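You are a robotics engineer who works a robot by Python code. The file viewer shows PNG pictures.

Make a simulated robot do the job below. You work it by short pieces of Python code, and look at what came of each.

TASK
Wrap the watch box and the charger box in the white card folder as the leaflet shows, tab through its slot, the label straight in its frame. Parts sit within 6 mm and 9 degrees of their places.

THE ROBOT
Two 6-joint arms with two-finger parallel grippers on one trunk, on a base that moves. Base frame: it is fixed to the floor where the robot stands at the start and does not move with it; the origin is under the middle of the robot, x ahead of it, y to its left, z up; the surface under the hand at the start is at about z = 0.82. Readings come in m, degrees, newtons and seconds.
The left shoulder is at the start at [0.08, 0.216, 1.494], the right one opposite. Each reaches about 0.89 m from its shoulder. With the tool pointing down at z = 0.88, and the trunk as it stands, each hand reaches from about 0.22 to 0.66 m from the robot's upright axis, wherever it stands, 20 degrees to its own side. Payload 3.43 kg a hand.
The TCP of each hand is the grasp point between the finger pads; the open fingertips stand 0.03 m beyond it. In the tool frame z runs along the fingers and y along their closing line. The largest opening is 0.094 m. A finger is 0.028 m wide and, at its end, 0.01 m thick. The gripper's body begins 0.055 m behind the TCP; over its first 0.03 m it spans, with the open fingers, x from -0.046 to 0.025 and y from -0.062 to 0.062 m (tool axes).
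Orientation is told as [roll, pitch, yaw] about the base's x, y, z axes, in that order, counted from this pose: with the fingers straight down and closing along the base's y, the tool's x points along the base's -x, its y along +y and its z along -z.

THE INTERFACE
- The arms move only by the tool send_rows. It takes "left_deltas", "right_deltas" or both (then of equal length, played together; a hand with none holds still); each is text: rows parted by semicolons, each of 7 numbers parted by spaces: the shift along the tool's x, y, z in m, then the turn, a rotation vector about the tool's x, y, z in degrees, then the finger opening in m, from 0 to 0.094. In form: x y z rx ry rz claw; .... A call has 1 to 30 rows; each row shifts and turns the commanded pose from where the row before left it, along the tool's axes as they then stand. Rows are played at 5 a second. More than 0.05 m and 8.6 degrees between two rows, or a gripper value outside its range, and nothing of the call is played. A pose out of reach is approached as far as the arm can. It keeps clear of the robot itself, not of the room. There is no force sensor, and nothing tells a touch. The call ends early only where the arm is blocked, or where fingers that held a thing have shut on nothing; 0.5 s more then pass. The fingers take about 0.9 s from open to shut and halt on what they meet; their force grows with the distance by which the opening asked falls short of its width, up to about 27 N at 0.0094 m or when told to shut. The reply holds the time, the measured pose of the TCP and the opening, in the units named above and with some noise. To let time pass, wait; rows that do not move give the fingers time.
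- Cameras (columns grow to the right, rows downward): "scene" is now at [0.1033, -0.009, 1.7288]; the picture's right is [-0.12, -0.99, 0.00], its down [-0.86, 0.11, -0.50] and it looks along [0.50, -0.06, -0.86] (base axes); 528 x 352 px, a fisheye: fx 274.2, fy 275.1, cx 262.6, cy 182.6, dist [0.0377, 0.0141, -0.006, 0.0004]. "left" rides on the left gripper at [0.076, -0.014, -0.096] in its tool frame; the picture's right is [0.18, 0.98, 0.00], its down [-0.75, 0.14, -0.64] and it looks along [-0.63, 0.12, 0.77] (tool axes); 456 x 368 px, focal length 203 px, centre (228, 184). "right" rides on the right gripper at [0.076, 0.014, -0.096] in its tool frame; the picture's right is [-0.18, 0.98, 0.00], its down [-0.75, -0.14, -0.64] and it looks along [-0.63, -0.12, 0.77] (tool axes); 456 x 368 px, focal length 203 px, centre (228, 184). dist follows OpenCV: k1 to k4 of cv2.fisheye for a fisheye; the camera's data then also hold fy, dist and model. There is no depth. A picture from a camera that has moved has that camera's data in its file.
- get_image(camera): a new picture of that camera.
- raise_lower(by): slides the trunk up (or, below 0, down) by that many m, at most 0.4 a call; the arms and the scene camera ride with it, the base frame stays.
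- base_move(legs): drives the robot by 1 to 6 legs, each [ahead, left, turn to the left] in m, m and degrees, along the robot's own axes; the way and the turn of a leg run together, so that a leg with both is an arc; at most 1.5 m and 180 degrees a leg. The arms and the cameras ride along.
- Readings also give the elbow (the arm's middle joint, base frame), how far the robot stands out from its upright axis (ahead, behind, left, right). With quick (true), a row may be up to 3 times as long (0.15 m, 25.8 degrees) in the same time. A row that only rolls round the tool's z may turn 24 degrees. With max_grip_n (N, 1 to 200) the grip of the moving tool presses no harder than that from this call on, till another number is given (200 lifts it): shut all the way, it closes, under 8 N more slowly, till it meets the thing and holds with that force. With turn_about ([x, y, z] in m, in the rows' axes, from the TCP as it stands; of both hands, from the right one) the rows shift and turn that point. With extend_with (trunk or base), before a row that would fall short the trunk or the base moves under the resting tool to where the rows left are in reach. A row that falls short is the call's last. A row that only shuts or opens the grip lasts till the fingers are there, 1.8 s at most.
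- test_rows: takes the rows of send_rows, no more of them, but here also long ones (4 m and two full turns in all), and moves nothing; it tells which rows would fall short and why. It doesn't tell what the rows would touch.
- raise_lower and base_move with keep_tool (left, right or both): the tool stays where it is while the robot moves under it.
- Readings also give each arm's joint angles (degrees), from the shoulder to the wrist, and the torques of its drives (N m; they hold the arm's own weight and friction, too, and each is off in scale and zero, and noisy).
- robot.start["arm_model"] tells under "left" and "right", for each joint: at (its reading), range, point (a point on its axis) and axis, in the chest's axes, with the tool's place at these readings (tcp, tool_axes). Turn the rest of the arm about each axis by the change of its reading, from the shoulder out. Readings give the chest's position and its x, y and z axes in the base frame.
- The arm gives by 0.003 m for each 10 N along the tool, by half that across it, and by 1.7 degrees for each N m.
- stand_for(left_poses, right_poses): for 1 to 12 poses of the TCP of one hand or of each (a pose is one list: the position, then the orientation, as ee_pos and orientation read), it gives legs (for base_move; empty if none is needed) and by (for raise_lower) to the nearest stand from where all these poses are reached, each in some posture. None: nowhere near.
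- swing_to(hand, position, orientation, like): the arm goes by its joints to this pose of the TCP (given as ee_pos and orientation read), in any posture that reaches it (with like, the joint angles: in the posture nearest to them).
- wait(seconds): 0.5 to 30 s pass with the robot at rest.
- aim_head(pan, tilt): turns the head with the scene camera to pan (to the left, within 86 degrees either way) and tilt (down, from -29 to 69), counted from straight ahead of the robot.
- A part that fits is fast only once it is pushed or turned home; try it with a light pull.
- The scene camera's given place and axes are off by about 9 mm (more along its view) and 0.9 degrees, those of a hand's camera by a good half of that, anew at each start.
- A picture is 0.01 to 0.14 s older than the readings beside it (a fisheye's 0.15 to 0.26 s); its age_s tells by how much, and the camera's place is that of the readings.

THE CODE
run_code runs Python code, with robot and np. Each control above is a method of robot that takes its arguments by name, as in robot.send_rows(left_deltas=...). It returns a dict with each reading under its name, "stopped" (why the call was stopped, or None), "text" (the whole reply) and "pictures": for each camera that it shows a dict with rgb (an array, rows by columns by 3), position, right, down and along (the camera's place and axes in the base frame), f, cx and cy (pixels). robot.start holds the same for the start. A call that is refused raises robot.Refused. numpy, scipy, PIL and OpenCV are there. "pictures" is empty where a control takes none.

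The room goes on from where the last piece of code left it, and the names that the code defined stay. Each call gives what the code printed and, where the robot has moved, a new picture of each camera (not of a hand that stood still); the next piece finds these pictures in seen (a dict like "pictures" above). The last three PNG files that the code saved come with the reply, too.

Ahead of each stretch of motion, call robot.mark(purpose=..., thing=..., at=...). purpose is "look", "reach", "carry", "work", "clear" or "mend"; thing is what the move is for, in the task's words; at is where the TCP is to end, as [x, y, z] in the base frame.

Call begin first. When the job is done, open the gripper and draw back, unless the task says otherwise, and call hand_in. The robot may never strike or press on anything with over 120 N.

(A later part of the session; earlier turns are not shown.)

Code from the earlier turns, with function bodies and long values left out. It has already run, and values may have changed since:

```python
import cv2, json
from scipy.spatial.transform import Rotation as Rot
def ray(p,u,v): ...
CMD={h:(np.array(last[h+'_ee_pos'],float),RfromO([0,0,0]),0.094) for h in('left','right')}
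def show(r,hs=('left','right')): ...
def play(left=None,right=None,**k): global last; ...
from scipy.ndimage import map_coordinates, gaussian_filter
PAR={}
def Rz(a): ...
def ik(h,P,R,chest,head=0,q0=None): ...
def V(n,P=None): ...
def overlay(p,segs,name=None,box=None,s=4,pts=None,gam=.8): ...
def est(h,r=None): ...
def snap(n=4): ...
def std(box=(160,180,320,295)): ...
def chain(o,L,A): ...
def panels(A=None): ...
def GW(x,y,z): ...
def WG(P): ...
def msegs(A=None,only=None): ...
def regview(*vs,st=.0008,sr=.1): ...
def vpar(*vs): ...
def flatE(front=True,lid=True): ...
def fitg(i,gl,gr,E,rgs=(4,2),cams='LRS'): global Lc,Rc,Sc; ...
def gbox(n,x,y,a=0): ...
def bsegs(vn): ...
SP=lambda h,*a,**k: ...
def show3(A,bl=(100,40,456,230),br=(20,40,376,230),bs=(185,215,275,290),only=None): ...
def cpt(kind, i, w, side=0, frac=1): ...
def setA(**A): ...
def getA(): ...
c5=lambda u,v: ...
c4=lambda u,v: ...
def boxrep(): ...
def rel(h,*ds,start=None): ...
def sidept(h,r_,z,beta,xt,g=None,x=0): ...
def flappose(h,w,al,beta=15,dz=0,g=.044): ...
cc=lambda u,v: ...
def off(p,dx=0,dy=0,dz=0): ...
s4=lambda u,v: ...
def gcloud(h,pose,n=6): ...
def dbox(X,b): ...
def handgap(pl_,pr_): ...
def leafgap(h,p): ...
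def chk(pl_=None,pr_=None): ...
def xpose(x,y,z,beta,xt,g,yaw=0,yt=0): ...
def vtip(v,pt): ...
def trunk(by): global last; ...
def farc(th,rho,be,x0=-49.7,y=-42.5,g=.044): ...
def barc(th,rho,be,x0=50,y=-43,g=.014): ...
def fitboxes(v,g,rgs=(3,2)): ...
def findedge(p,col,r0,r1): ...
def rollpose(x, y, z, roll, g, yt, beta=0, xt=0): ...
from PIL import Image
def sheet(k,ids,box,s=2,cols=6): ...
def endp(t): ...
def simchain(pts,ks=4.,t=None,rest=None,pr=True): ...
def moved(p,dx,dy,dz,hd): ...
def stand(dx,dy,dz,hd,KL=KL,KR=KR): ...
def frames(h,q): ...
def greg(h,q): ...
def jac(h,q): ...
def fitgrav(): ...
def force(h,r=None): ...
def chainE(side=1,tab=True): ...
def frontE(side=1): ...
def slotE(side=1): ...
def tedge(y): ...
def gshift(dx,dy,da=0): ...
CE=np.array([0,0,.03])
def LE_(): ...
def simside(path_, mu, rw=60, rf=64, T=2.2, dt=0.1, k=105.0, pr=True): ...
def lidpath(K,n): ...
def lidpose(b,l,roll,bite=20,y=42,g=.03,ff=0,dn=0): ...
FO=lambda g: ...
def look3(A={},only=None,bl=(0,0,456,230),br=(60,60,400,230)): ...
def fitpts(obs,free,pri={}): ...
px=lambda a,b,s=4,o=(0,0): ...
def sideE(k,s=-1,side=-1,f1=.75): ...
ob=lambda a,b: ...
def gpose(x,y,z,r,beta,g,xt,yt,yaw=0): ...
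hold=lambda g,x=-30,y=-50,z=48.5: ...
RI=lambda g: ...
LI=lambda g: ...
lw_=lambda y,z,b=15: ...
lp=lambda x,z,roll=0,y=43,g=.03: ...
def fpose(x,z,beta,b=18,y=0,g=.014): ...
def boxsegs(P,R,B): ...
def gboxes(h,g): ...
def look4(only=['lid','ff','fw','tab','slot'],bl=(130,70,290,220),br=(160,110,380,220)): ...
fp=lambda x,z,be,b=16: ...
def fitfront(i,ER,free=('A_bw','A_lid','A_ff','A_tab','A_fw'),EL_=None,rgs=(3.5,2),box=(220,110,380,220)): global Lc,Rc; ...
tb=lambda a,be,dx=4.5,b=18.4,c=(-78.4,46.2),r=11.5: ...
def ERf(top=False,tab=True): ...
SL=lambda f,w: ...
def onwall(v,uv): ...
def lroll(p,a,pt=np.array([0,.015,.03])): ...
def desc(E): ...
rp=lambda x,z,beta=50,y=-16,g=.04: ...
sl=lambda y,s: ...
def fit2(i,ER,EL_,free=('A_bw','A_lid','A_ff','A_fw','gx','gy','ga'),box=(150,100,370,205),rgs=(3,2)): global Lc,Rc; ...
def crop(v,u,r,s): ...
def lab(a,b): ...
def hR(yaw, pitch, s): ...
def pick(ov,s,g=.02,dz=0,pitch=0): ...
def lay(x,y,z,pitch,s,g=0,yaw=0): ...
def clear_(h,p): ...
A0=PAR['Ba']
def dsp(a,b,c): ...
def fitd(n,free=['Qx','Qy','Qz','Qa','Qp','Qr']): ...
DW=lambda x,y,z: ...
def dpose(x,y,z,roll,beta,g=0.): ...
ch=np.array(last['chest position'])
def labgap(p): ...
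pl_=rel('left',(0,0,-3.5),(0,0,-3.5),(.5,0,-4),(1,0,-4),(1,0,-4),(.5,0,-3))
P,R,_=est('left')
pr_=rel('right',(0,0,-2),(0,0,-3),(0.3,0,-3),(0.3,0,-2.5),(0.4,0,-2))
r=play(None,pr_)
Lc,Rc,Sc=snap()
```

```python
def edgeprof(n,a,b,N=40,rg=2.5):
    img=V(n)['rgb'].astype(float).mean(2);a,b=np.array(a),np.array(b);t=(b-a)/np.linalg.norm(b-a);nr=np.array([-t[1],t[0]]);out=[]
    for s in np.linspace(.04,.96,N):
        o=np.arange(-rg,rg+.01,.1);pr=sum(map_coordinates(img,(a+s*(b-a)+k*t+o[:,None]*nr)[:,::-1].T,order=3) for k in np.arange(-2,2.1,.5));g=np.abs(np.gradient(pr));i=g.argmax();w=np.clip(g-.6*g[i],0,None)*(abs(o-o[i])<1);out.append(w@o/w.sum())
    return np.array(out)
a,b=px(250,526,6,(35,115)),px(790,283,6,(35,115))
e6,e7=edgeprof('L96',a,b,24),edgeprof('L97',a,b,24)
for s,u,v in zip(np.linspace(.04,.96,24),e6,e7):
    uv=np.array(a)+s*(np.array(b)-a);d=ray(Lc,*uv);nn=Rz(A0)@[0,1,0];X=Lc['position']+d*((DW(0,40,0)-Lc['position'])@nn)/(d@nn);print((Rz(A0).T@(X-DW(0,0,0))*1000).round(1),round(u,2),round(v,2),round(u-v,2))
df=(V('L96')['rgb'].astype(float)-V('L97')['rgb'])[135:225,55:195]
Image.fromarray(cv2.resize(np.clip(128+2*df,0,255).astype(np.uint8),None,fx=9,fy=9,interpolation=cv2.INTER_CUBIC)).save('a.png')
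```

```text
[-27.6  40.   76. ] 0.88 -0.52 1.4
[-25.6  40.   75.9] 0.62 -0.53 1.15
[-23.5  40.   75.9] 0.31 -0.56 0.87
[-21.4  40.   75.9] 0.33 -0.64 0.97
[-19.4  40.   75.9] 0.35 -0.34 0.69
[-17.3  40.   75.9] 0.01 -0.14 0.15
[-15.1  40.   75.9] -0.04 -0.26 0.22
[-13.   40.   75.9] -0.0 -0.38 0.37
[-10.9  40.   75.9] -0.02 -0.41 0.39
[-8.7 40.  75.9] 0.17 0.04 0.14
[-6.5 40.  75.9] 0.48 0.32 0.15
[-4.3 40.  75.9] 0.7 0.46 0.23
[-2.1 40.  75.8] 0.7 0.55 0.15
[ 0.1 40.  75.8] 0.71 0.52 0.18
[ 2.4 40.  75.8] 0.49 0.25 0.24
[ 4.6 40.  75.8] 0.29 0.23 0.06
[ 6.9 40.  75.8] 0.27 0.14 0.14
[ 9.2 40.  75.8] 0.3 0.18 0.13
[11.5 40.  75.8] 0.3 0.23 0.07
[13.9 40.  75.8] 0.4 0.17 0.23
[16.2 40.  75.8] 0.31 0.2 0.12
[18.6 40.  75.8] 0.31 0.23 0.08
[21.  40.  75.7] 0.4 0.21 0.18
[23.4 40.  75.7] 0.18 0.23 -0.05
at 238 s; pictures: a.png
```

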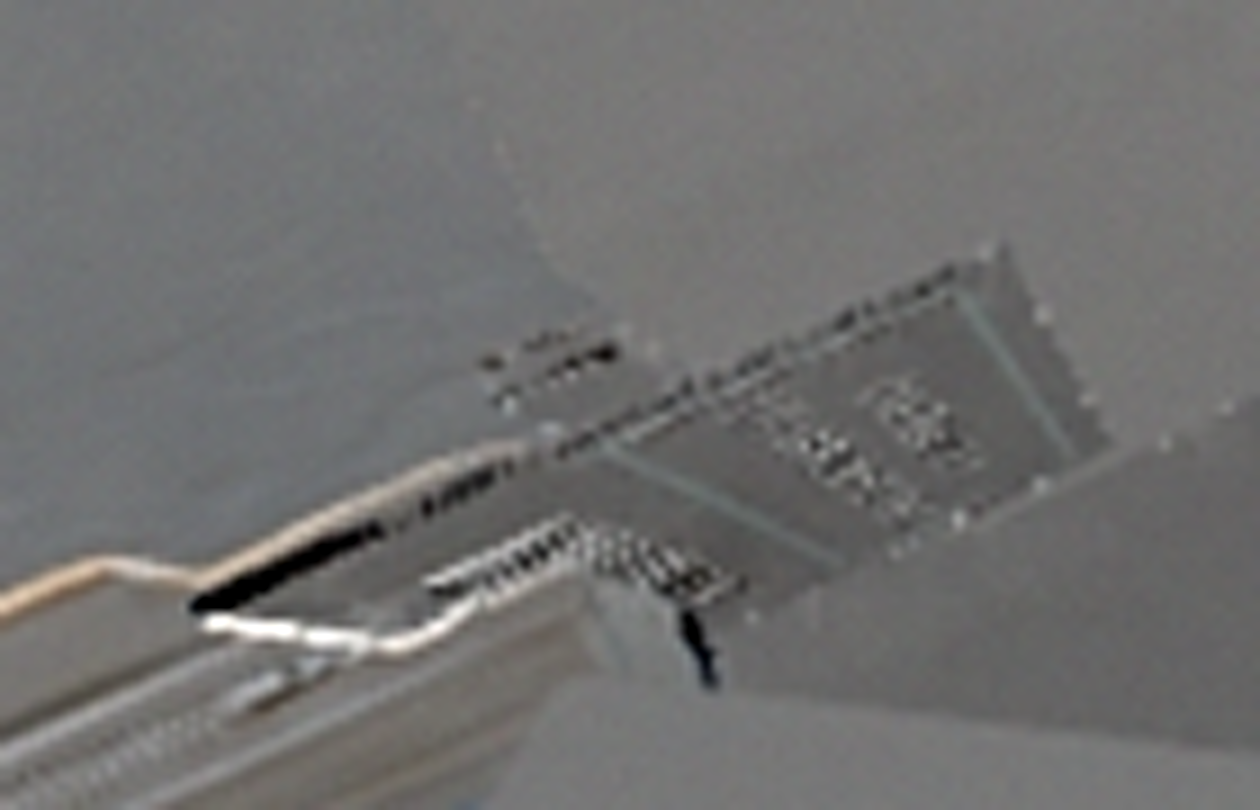

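```python
HP=np.array([0,0,.033])
def rpitch(p,a,pt=HP):
    P,R,g=p;Q=Rot.from_rotvec(Rz(A0)@np.array([0,np.radians(a),0])).as_matrix();c=P+R@pt
    return (c+Q@(P-c),Q@R,g)
La=(*est('left')[:2],0);Ra=(*est('right')[:2],0)
for a in(0,15,25,35,45,55): print(a,handgap(La,rpitch(Ra,a)),handgap(La,off(rpitch(Ra,a),5,0,18)),ik('right',*rpitch(Ra,a)[:2],ch))
```

```text
0 54 44 (array([  -0.8,    8.8,    0. ,   89.9,   44.3,  -11.7, -133.6]), 0.0)
15 49 41 (array([  -0.9,   11.3,    0. ,   97.8,   13.7,  -34.7, -103.4]), 0.0)
25 46 39 (array([ -1.2,  15. ,   0. ,  99.9,   9.1, -50.2, -99.2]), 0.0)
35 43 38 (array([ -1.5,  20. ,   0. ,  99.4,   6.7, -64.5, -97.3]), 0.0)
45 38 37 (array([ -2. ,  25.9,   0. ,  96.3,   5. , -77.1, -96.2]), 0.0)
55 29 29 (array([ -2.4,  32.2,   0. ,  90.7,   3.6, -87.8, -95.7]), 0.0)
at 238 s; pictures: none, as the robot has not moved
```

```python
b=off(CMD['right'],6.5,0,1)
pr_=[off(CMD['right'],3,0,0),rpitch(b,1.5)]+[rpitch(b,a) for a in(4,8,12,16,20,24)]
robot.mark(purpose='work',thing='label',at=pr_[-1][0].tolist())
r=play(None,pr_);print(force('left'),force('right'))
def lookd():
    global Lc,Rc,Sc
    Lc,Rc,Sc=snap();P,R,_=est('right');f=lambda X:(Rz(A0).T@(X-DW(0,0,0))*1000).round(1);print('tip',f(P+R@CE),'cmd',f(CMD['right'][0]+CMD['right'][1]@CE))
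    overlay(Rc,[],'a.png',(130,10,380,195),4,gam=.6);overlay(Lc,[],'b.png',(35,115,275,245),6,gam=.6)
lookd()
```

```text
right [ 0.6559 -0.0868  0.9078] [-66.6   0.2  98.9] gap 0.0002 | err mm [0.8 1.6 3.5] deg [-0.1  -0.62 -0.35]
   q [ -1.3  15.5   0.   98.1   9.7 -47.8 -99.7] tq [ 0.11 16.99 -0.93 10.03  0.51  1.89 -0.01]
t 239.4 stopped None chest [-0.0477  0.0913  1.2336]
[ 17.   -5.4 -22.7] [ 1.8 -0.5  5.5]
views 98
tip [-16.4   0.5  76.3] cmd [-17.6   0.1  71.6]
at 239 s; pictures: scene, right, a.png, b.png
```

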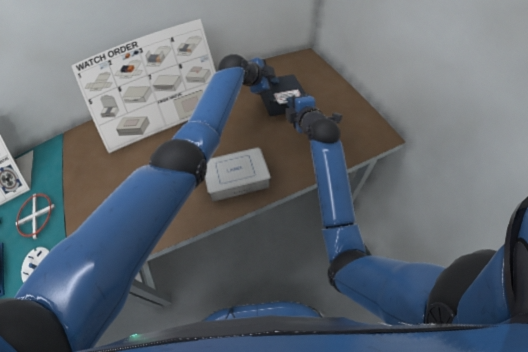

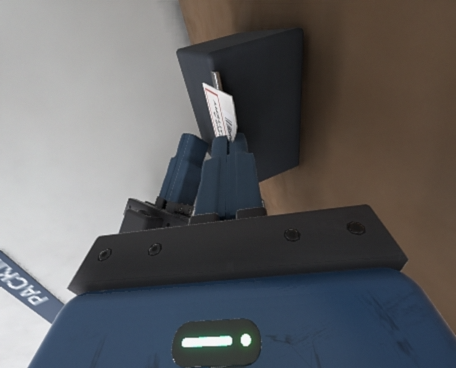

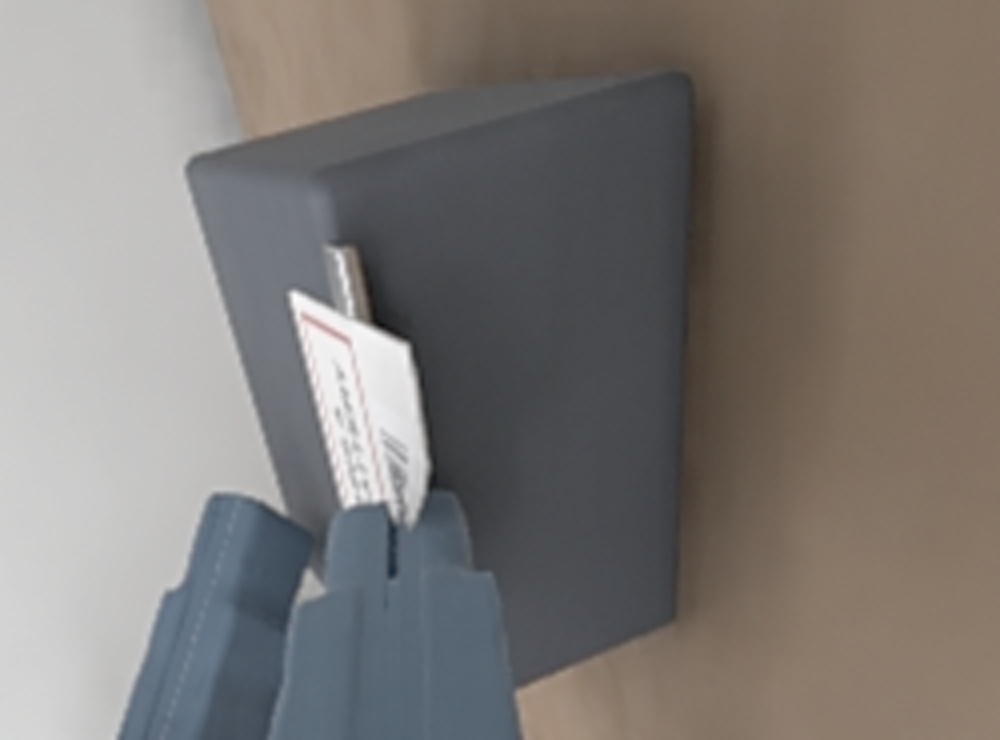

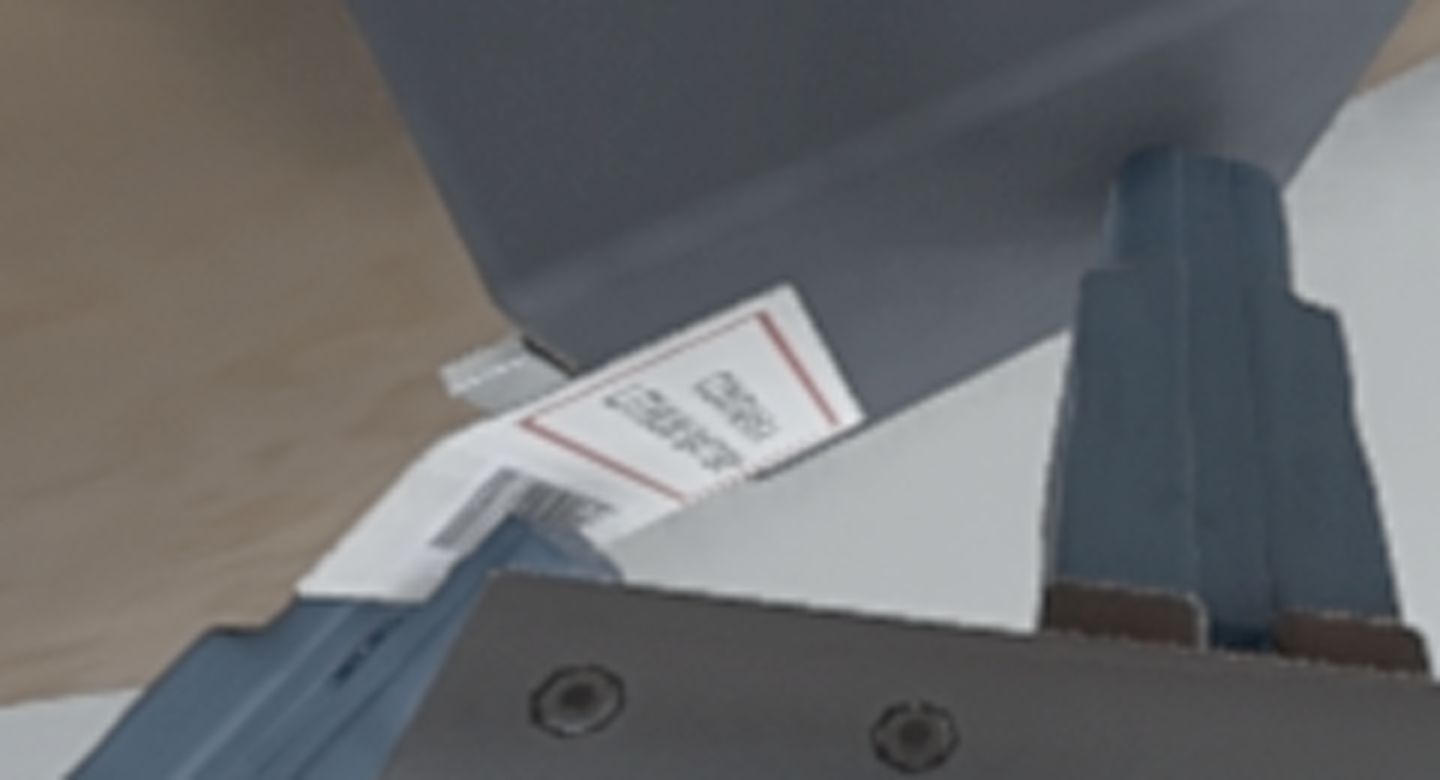

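```python
HP=np.array([0,0,.035]);b=CMD['right']
pr_=[off(rpitch(b,a,HP),0,0,a/10) for a in(3,7,11,15,19,22)]
robot.mark(purpose='work',thing='label',at=pr_[-1][0].tolist())
r=play(None,pr_);print(force('left'),force('right'));lookd()
```

```text
right [ 0.6625 -0.0868  0.9214] [-44.3   0.3  99.1] gap 0.0002 | err mm [-0.1  0.4  4. ] deg [-0.25 -0.34 -0.15]
   q [ -2.2  27.5   0.   94.    5.  -77.6 -96.3] tq [-0.39 22.18 -0.87 10.42  0.25  1.02 -0.15]
t 241.0 stopped None chest [-0.0477  0.0912  1.2336]
[ 17.1  -5.5 -22.9] [-2.6  0.   8.2]
views 99
tip [-16.1   0.4  79.3] cmd [-16.5   0.1  75.4]
at 241 s; pictures: scene, right, a.png, b.png
```

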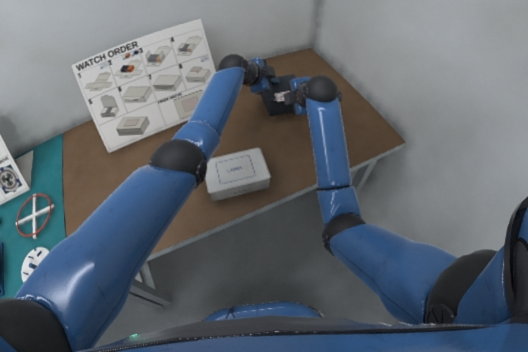

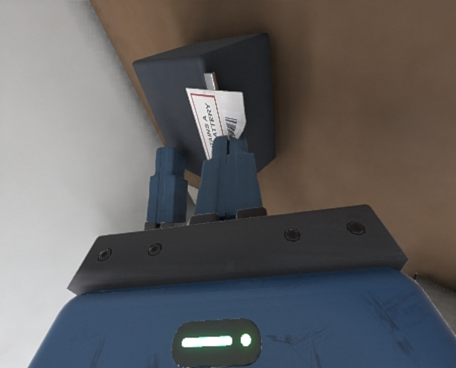

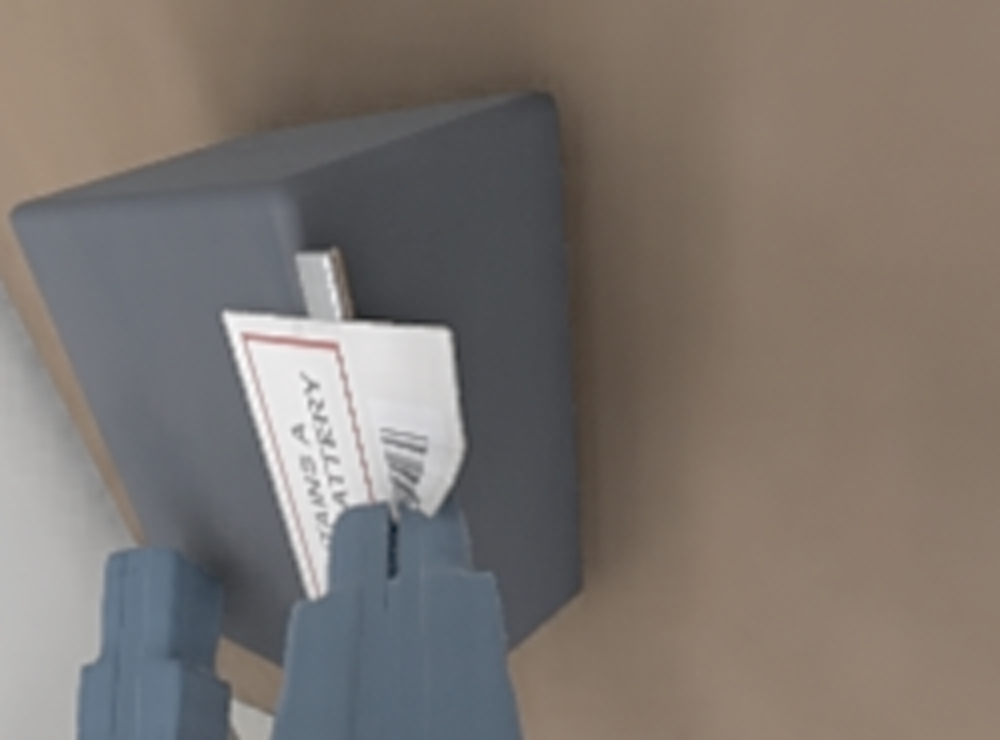

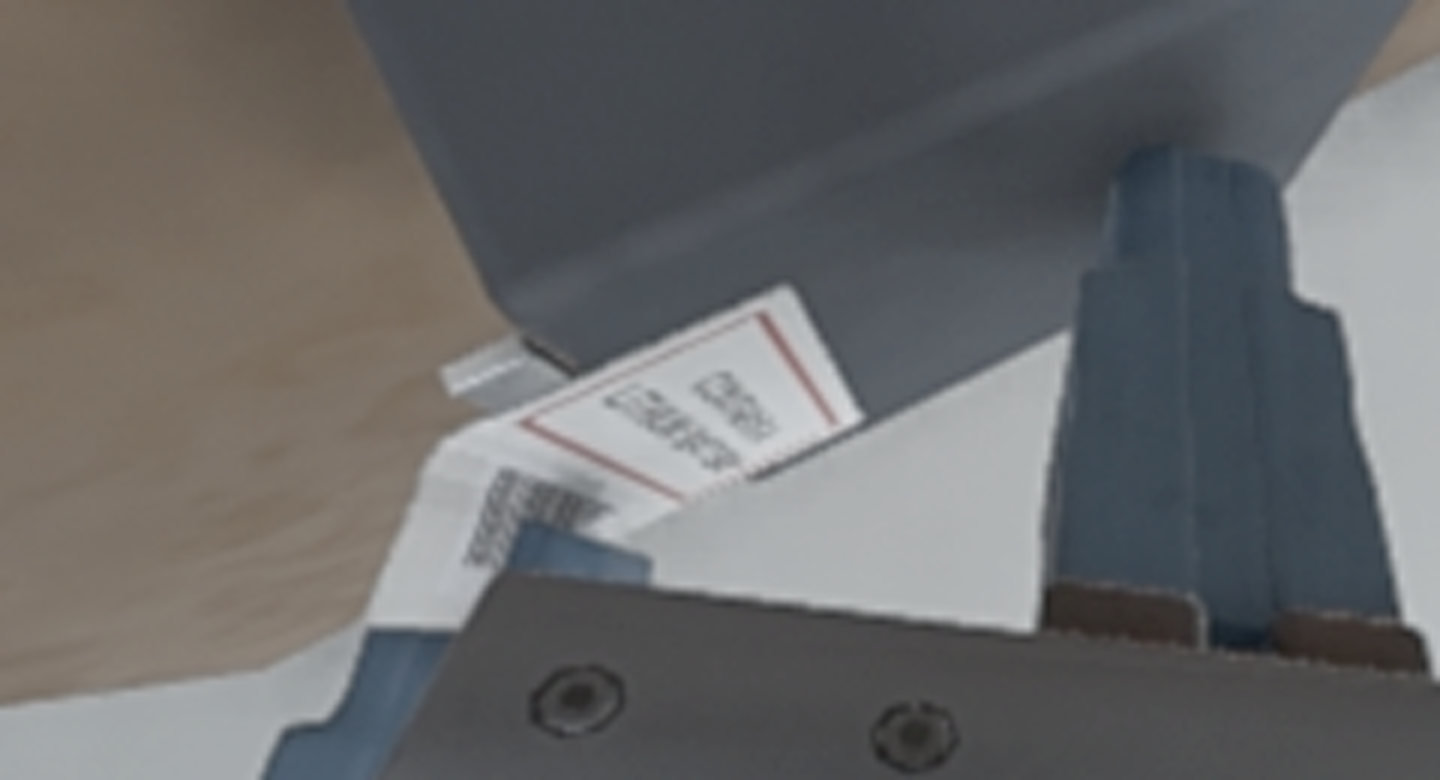

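```python
pr_=rel('right',*[(-.8,0,1.4)]*5)
robot.mark(purpose='work',thing='label',at=pr_[-1][0].tolist())
r=play(None,pr_);print(force('left'),force('right'));lookd()
```

```text
right [ 0.6627 -0.0858  0.9218] [-44.2   0.3  99.1] gap 0.0002 | err mm [ 4.   2.  -2.6] deg [-0.26 -0.25 -0.15]
   q [ -2.2  27.6   0.   94.4   4.9 -78.1 -96.3] tq [ 0.09 23.72 -0.7  14.76  0.54  0.53  0.03]
t 242.2 stopped None chest [-0.0468  0.0914  1.2347]
[ 20.3  -5.4 -25.1] [-15.6   1.3  18.5]
views 100
tip [-15.7   0.7  80.6] cmd [-20.5   0.1  82.4]
at 242 s; pictures: scene, a.png, b.png
```

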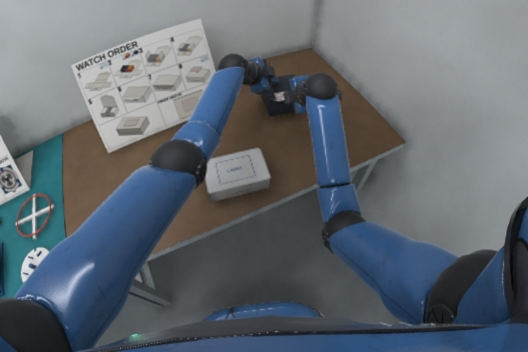

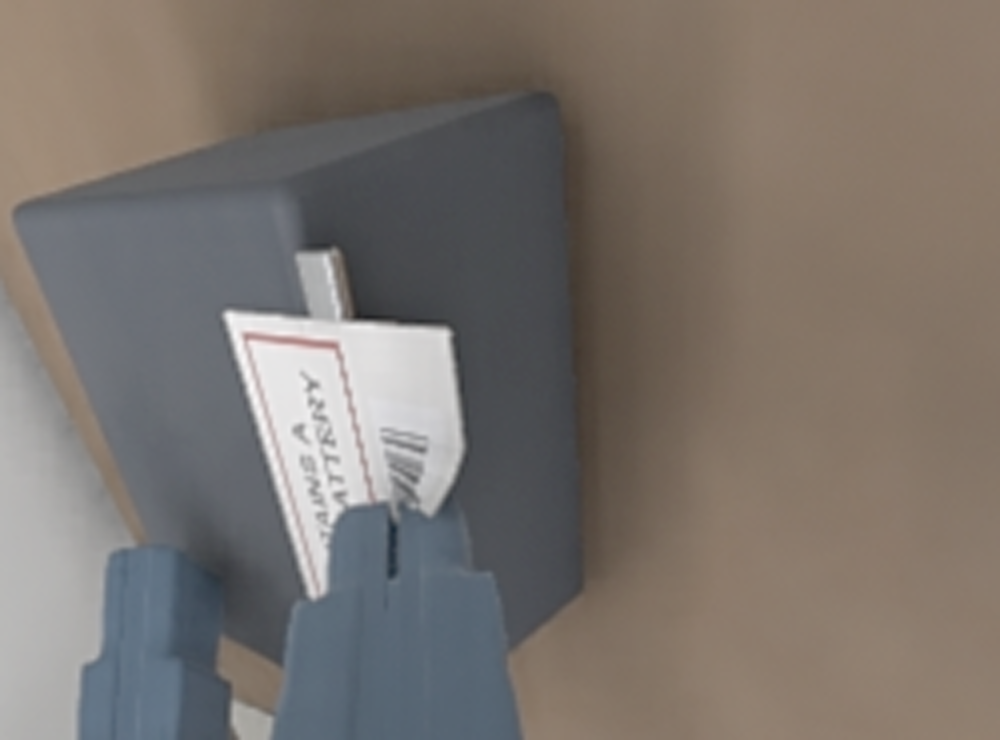

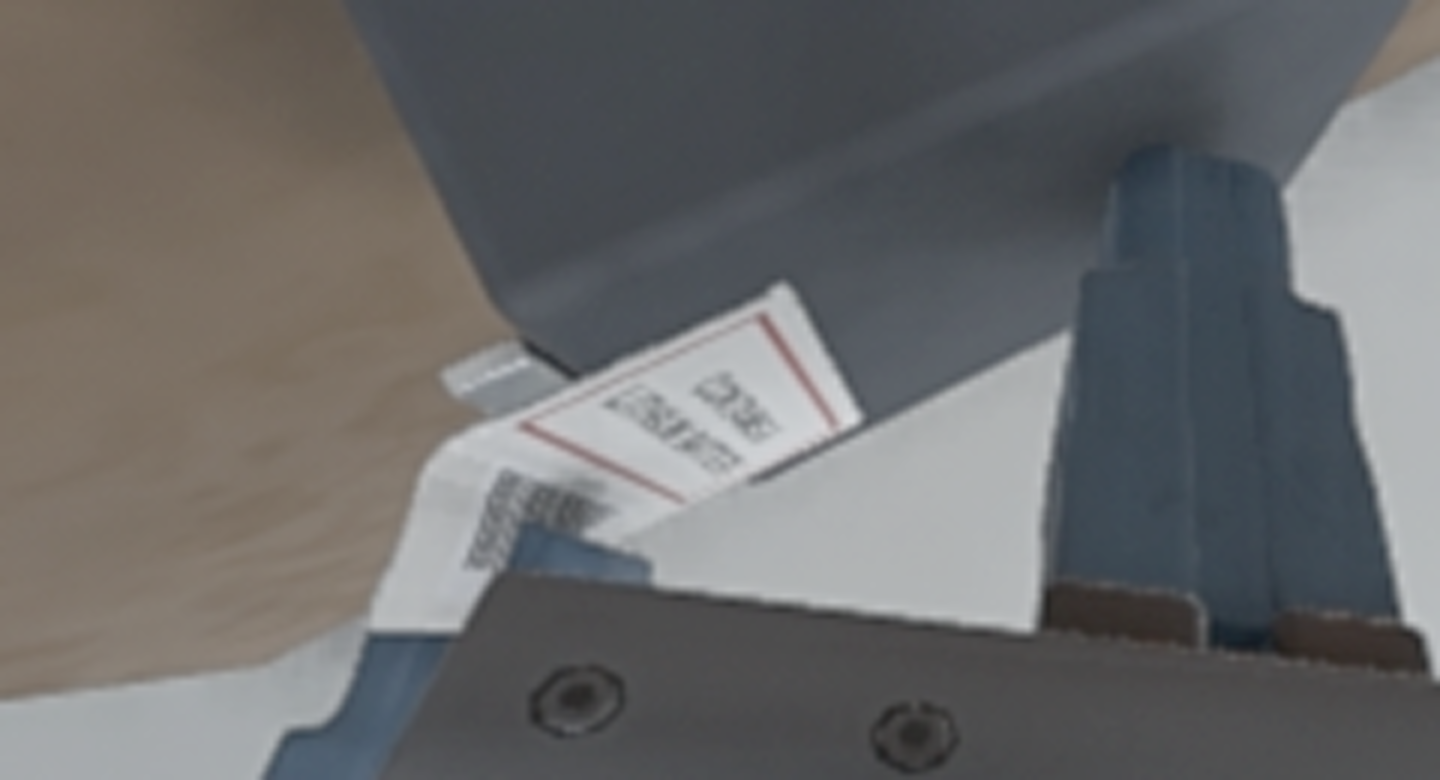

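```python
def rtip(x,z,pitch,g,y=0.1,pt=CE):
    R=hR(A0,pitch,-1);return (DW(x,y,z)-R@pt,R,g)
HP=np.array([0,0,.0355])
print((Rz(A0).T@(CMD['right'][0]+CMD['right'][1]@HP-DW(0,0,0))*1000).round(1))
pr_=[rtip(x,z,a,0,pt=HP) for x,z,a in[(-14.5,75,44),(-12.5,72,39),(-11.8,71,32),(-11.5,70.5,24),(-11.5,70.5,16),(-11.3,70.7,9),(-11,71.5,3),(-11,72.5,0)]]+[rtip(-11.3,74.5,0,.012,pt=HP),rtip(-11.3,75.3,0,.012,pt=HP),rtip(-11.3,75.3,0,.012,pt=HP)]
robot.mark(purpose='mend',thing='label',at=rtip(-8.3,75.3,0,0)[0].tolist())
r=play(None,pr_);print(force('left'),force('right'));lookd()
```

```text
[-16.7   0.1  78.4]
right [ 0.6527 -0.088   0.8962] [-90.3  -0.1  99. ] gap 0.0121 | err mm [-0.6  0.7  0.5] deg [ 0.15 -0.28 -0.25]
   q [  -0.8   10.1    0.    87.9   47.2  -11.8 -136.4] tq [ 0.17 14.29 -0.89  8.06  0.23  1.04 -0.16]
t 245.3 stopped None chest [-0.0505  0.0913  1.2348]
[ 12.6  -3.6 -20.3] [ 9.1 -3.4 -3.1]
views 101
tip [-17.5   0.4  76. ] cmd [-16.8   0.1  75.3]
at 245 s; pictures: scene, right, a.png, b.png
```

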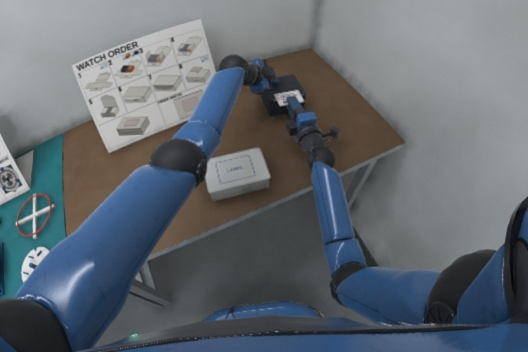

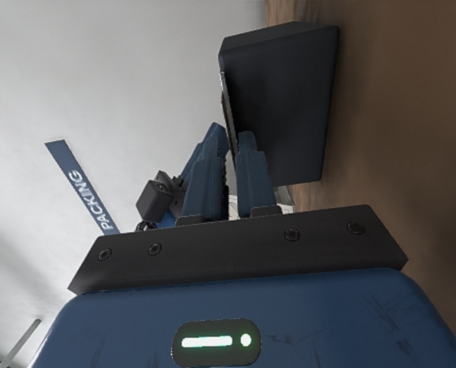

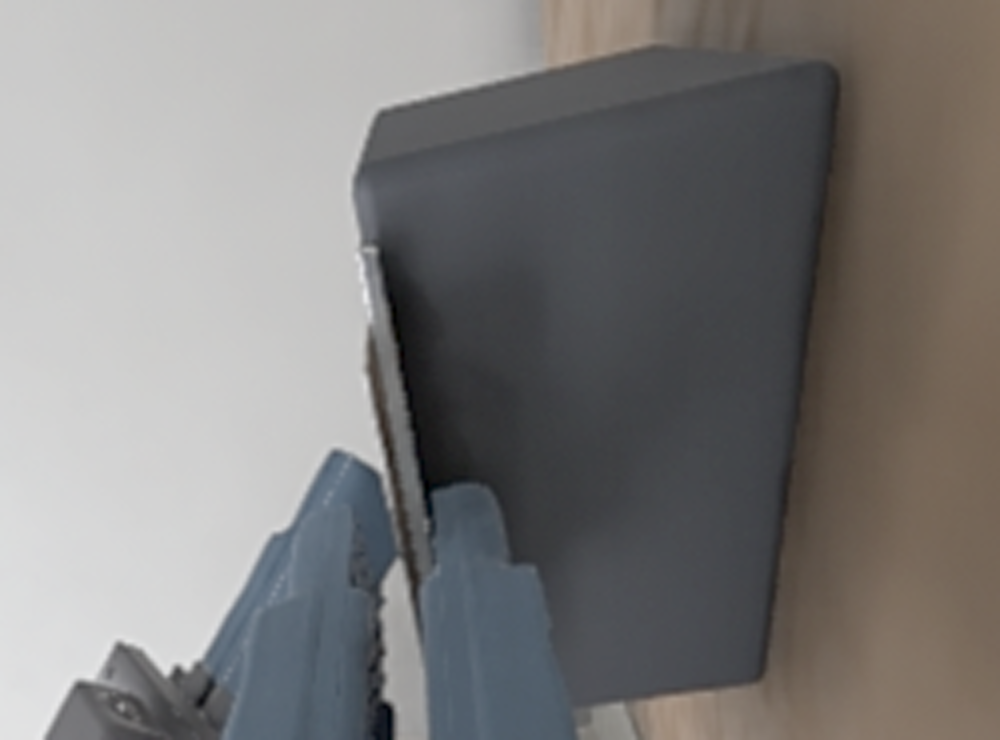

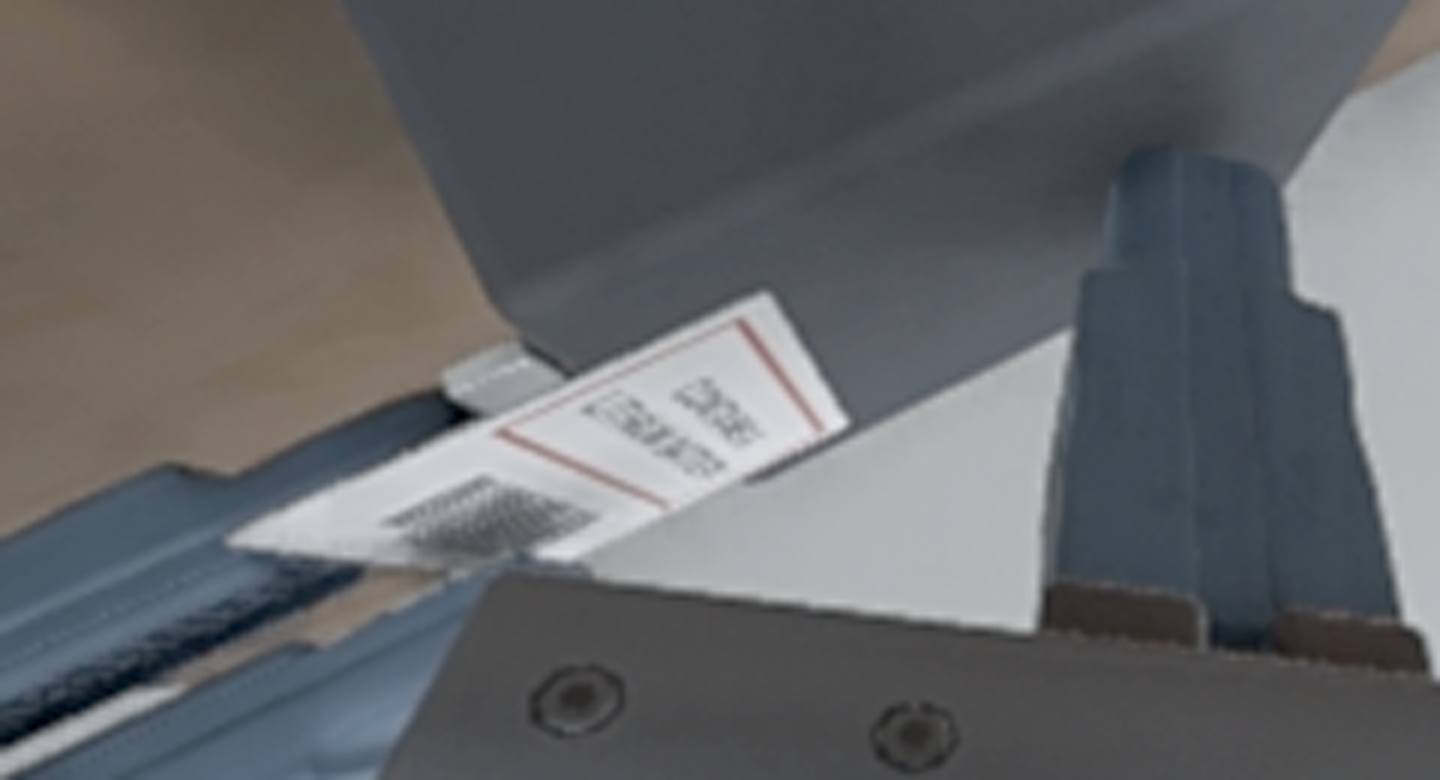

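```python
pr_=rel('right',(2,0,0),(3,0,0),(2,0,0),(0,0,0),(0,0,0,0.))
robot.mark(purpose='reach',thing='label',at=pr_[-1][0].tolist())
r=play(None,pr_);print(force('left'),force('right'));lookd()
```

```text
right [ 0.6601 -0.0861  0.8936] [-90.2   0.   99. ] gap 0.0002 | err mm [-0.1  1.5 -2.1] deg [ 0.03 -0.2  -0.25]
   q [  -1.1   11.3    0.    86.2   47.8  -11.2 -137.2] tq [ 0.83 15.54 -0.73  8.57  0.28  1.23 -0.08]
t 246.8 stopped None chest [-0.0506  0.0914  1.2348]
[ 12.3  -3.3 -20.1] [ 9.8 -3.8 -2.2]
views 102
tip [-10.1   1.3  74.3] cmd [-9.8  0.  75.3]
at 247 s; pictures: scene, right, a.png, b.png
```

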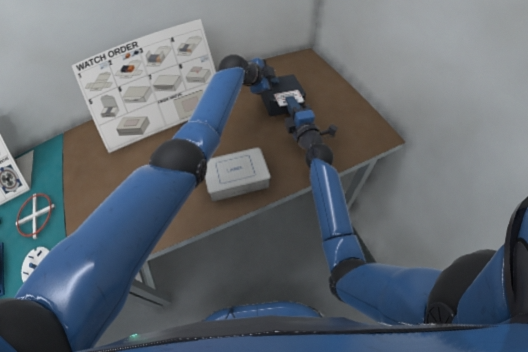

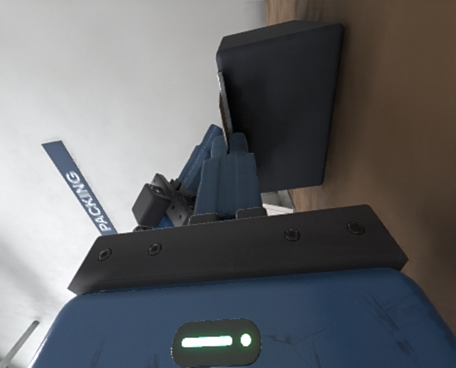

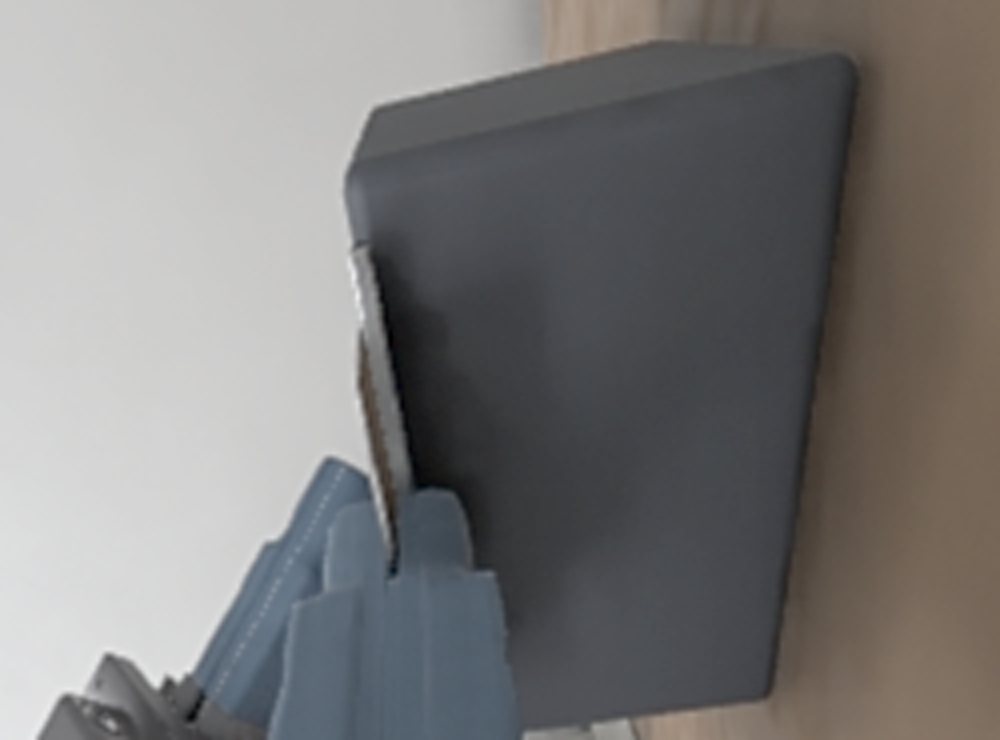

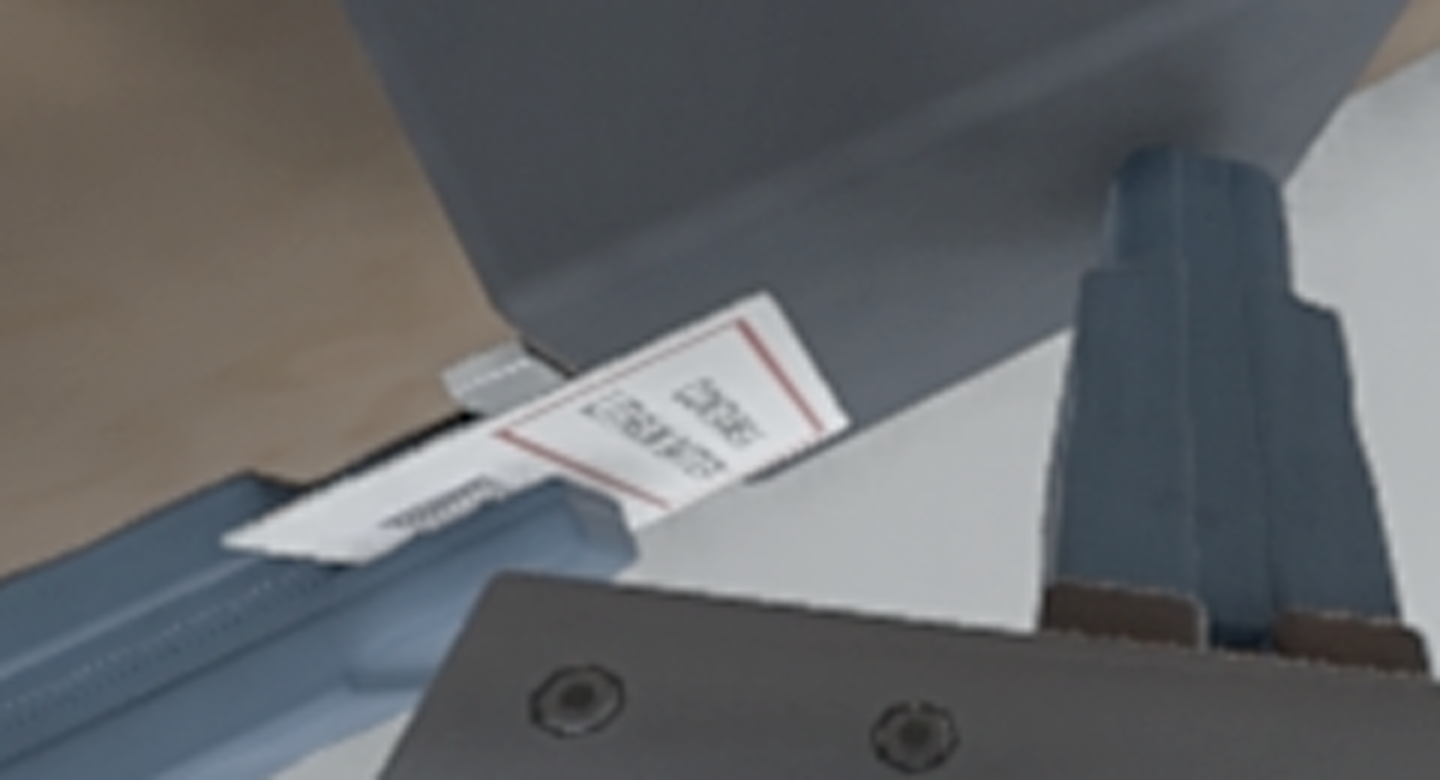

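```python
robot.mark(purpose='carry',thing='label',at=lay(-8,0,60,20,-1)[0].tolist())
r=play(None,rel('right',(-.5,0,1),(-1,0,1.5),(-1.5,0,2),(-2,0,2)));print(force('left'),force('right'));lookd()
```

```text
right [ 0.6601 -0.0861  0.8941] [-89.3   0.   99.3] gap 0.0002 | err mm [ 4.8  2.3 -8.1] deg [-0.11  0.69  0.05]
   q [  -1.    11.1    0.    87.3   42.8  -12.4 -132.2] tq [ 2.78 19.04 -0.72 14.72  0.54  3.5  -0.06]
t 247.8 stopped None chest [-0.0483  0.0908  1.2348]
[ 19.3  -5.3 -24.3] [-2.4 -6.4  9.2]
views 103
tip [-9.3  1.  74.5] cmd [-14.8   0.1  81.8]
at 248 s; pictures: scene, a.png, b.png
```

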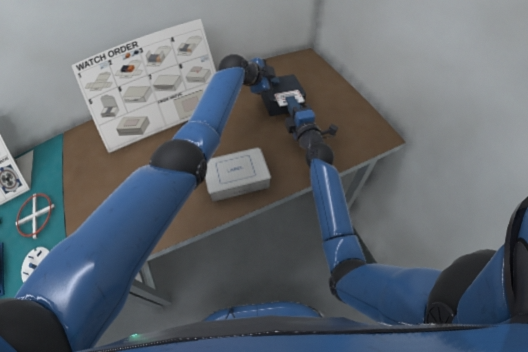

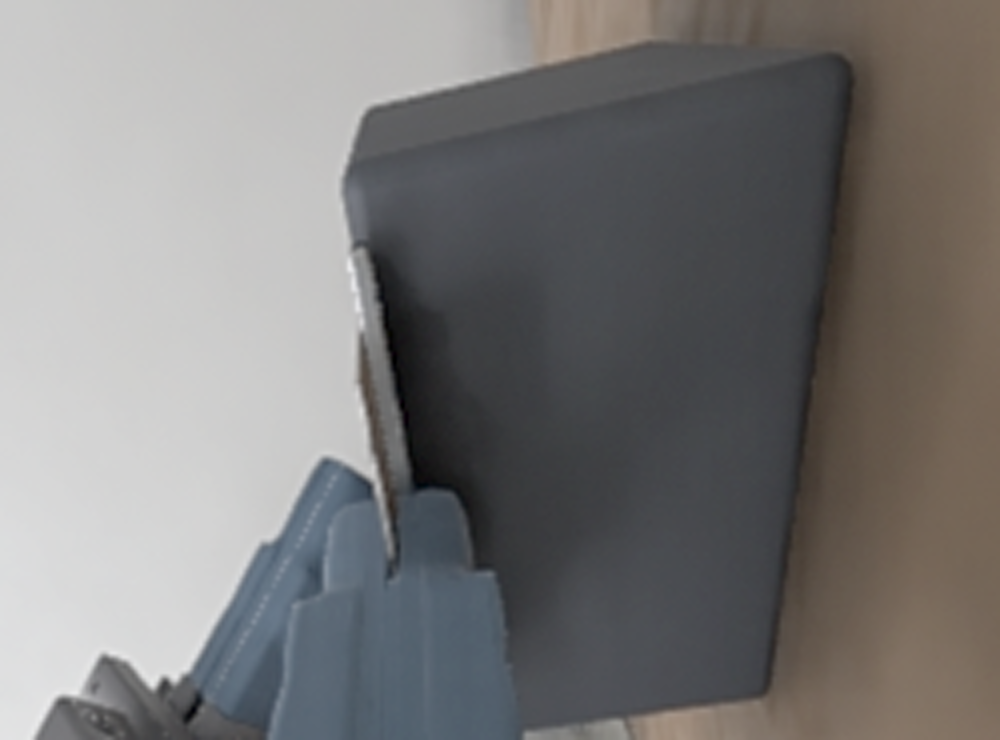

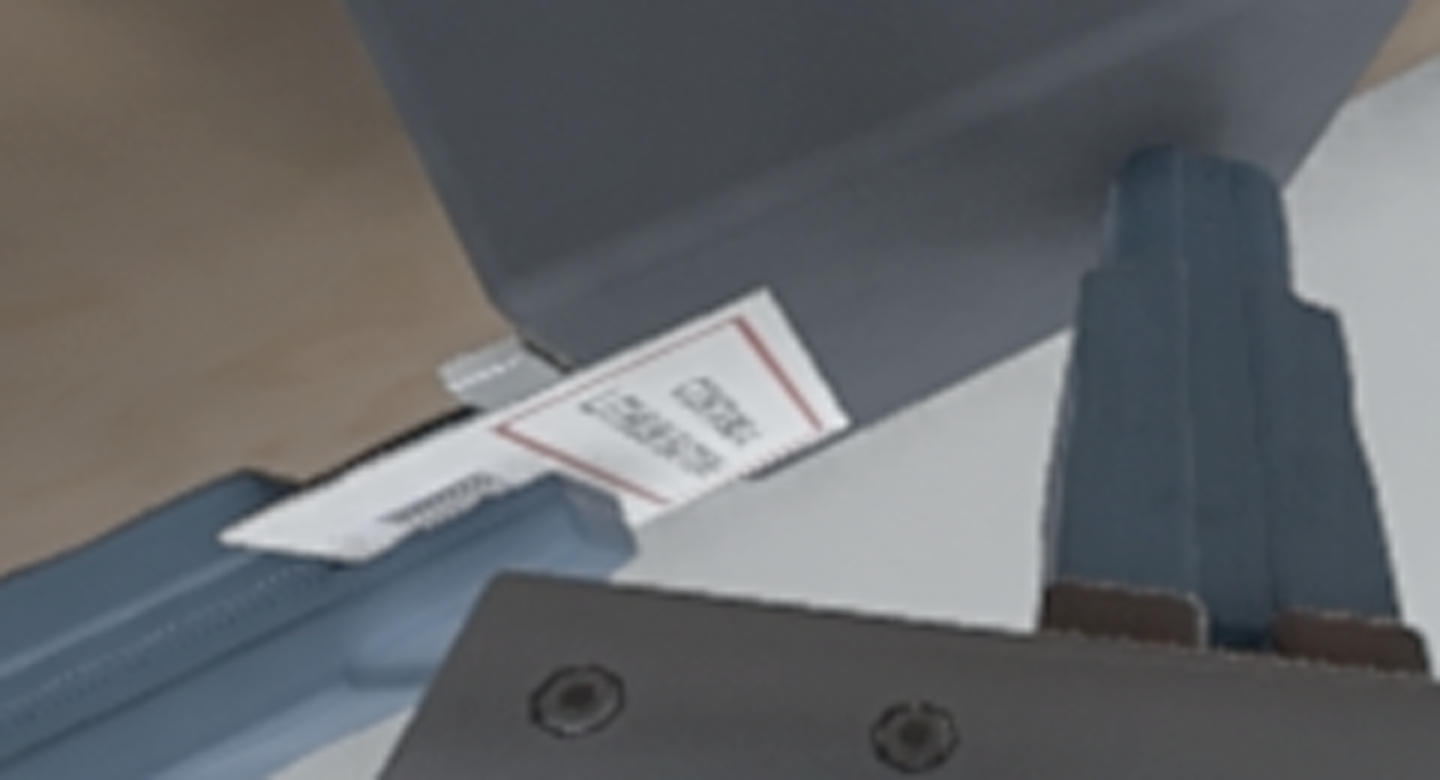

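```python
pr_=rel('right',(0,0,-2),(0,0,-1.8),(0,0,-1.2),(0,0,-.8),(0,0,-.7),(0,0,-.6),(0,0,-.6),(0,0,-.5))
robot.mark(purpose='work',thing='label',at=pr_[-1][0].tolist())
r=play(None,pr_);print(force('left'),force('right'));lookd()
```

```text
right [ 0.66   -0.0861  0.8937] [-90.2   0.   99.2] gap 0.0002 | err mm [ 4.7  2.3 -0.3] deg [ 0.03 -0.2  -0.05]
   q [  -1.    11.2    0.    86.5   48.1  -11.4 -137.4] tq [ 1.99 11.46 -1.04  8.49  0.22  1.29 -0.12]
t 249.6 stopped None chest [-0.0473  0.0932  1.2355]
[ 15.5  -4.4 -22.2] [-1.4 -4.6 -2.7]
views 104
tip [-8.6  1.3 75. ] cmd [-14.8   0.1  73.6]
at 250 s; pictures: scene, a.png, b.png
```

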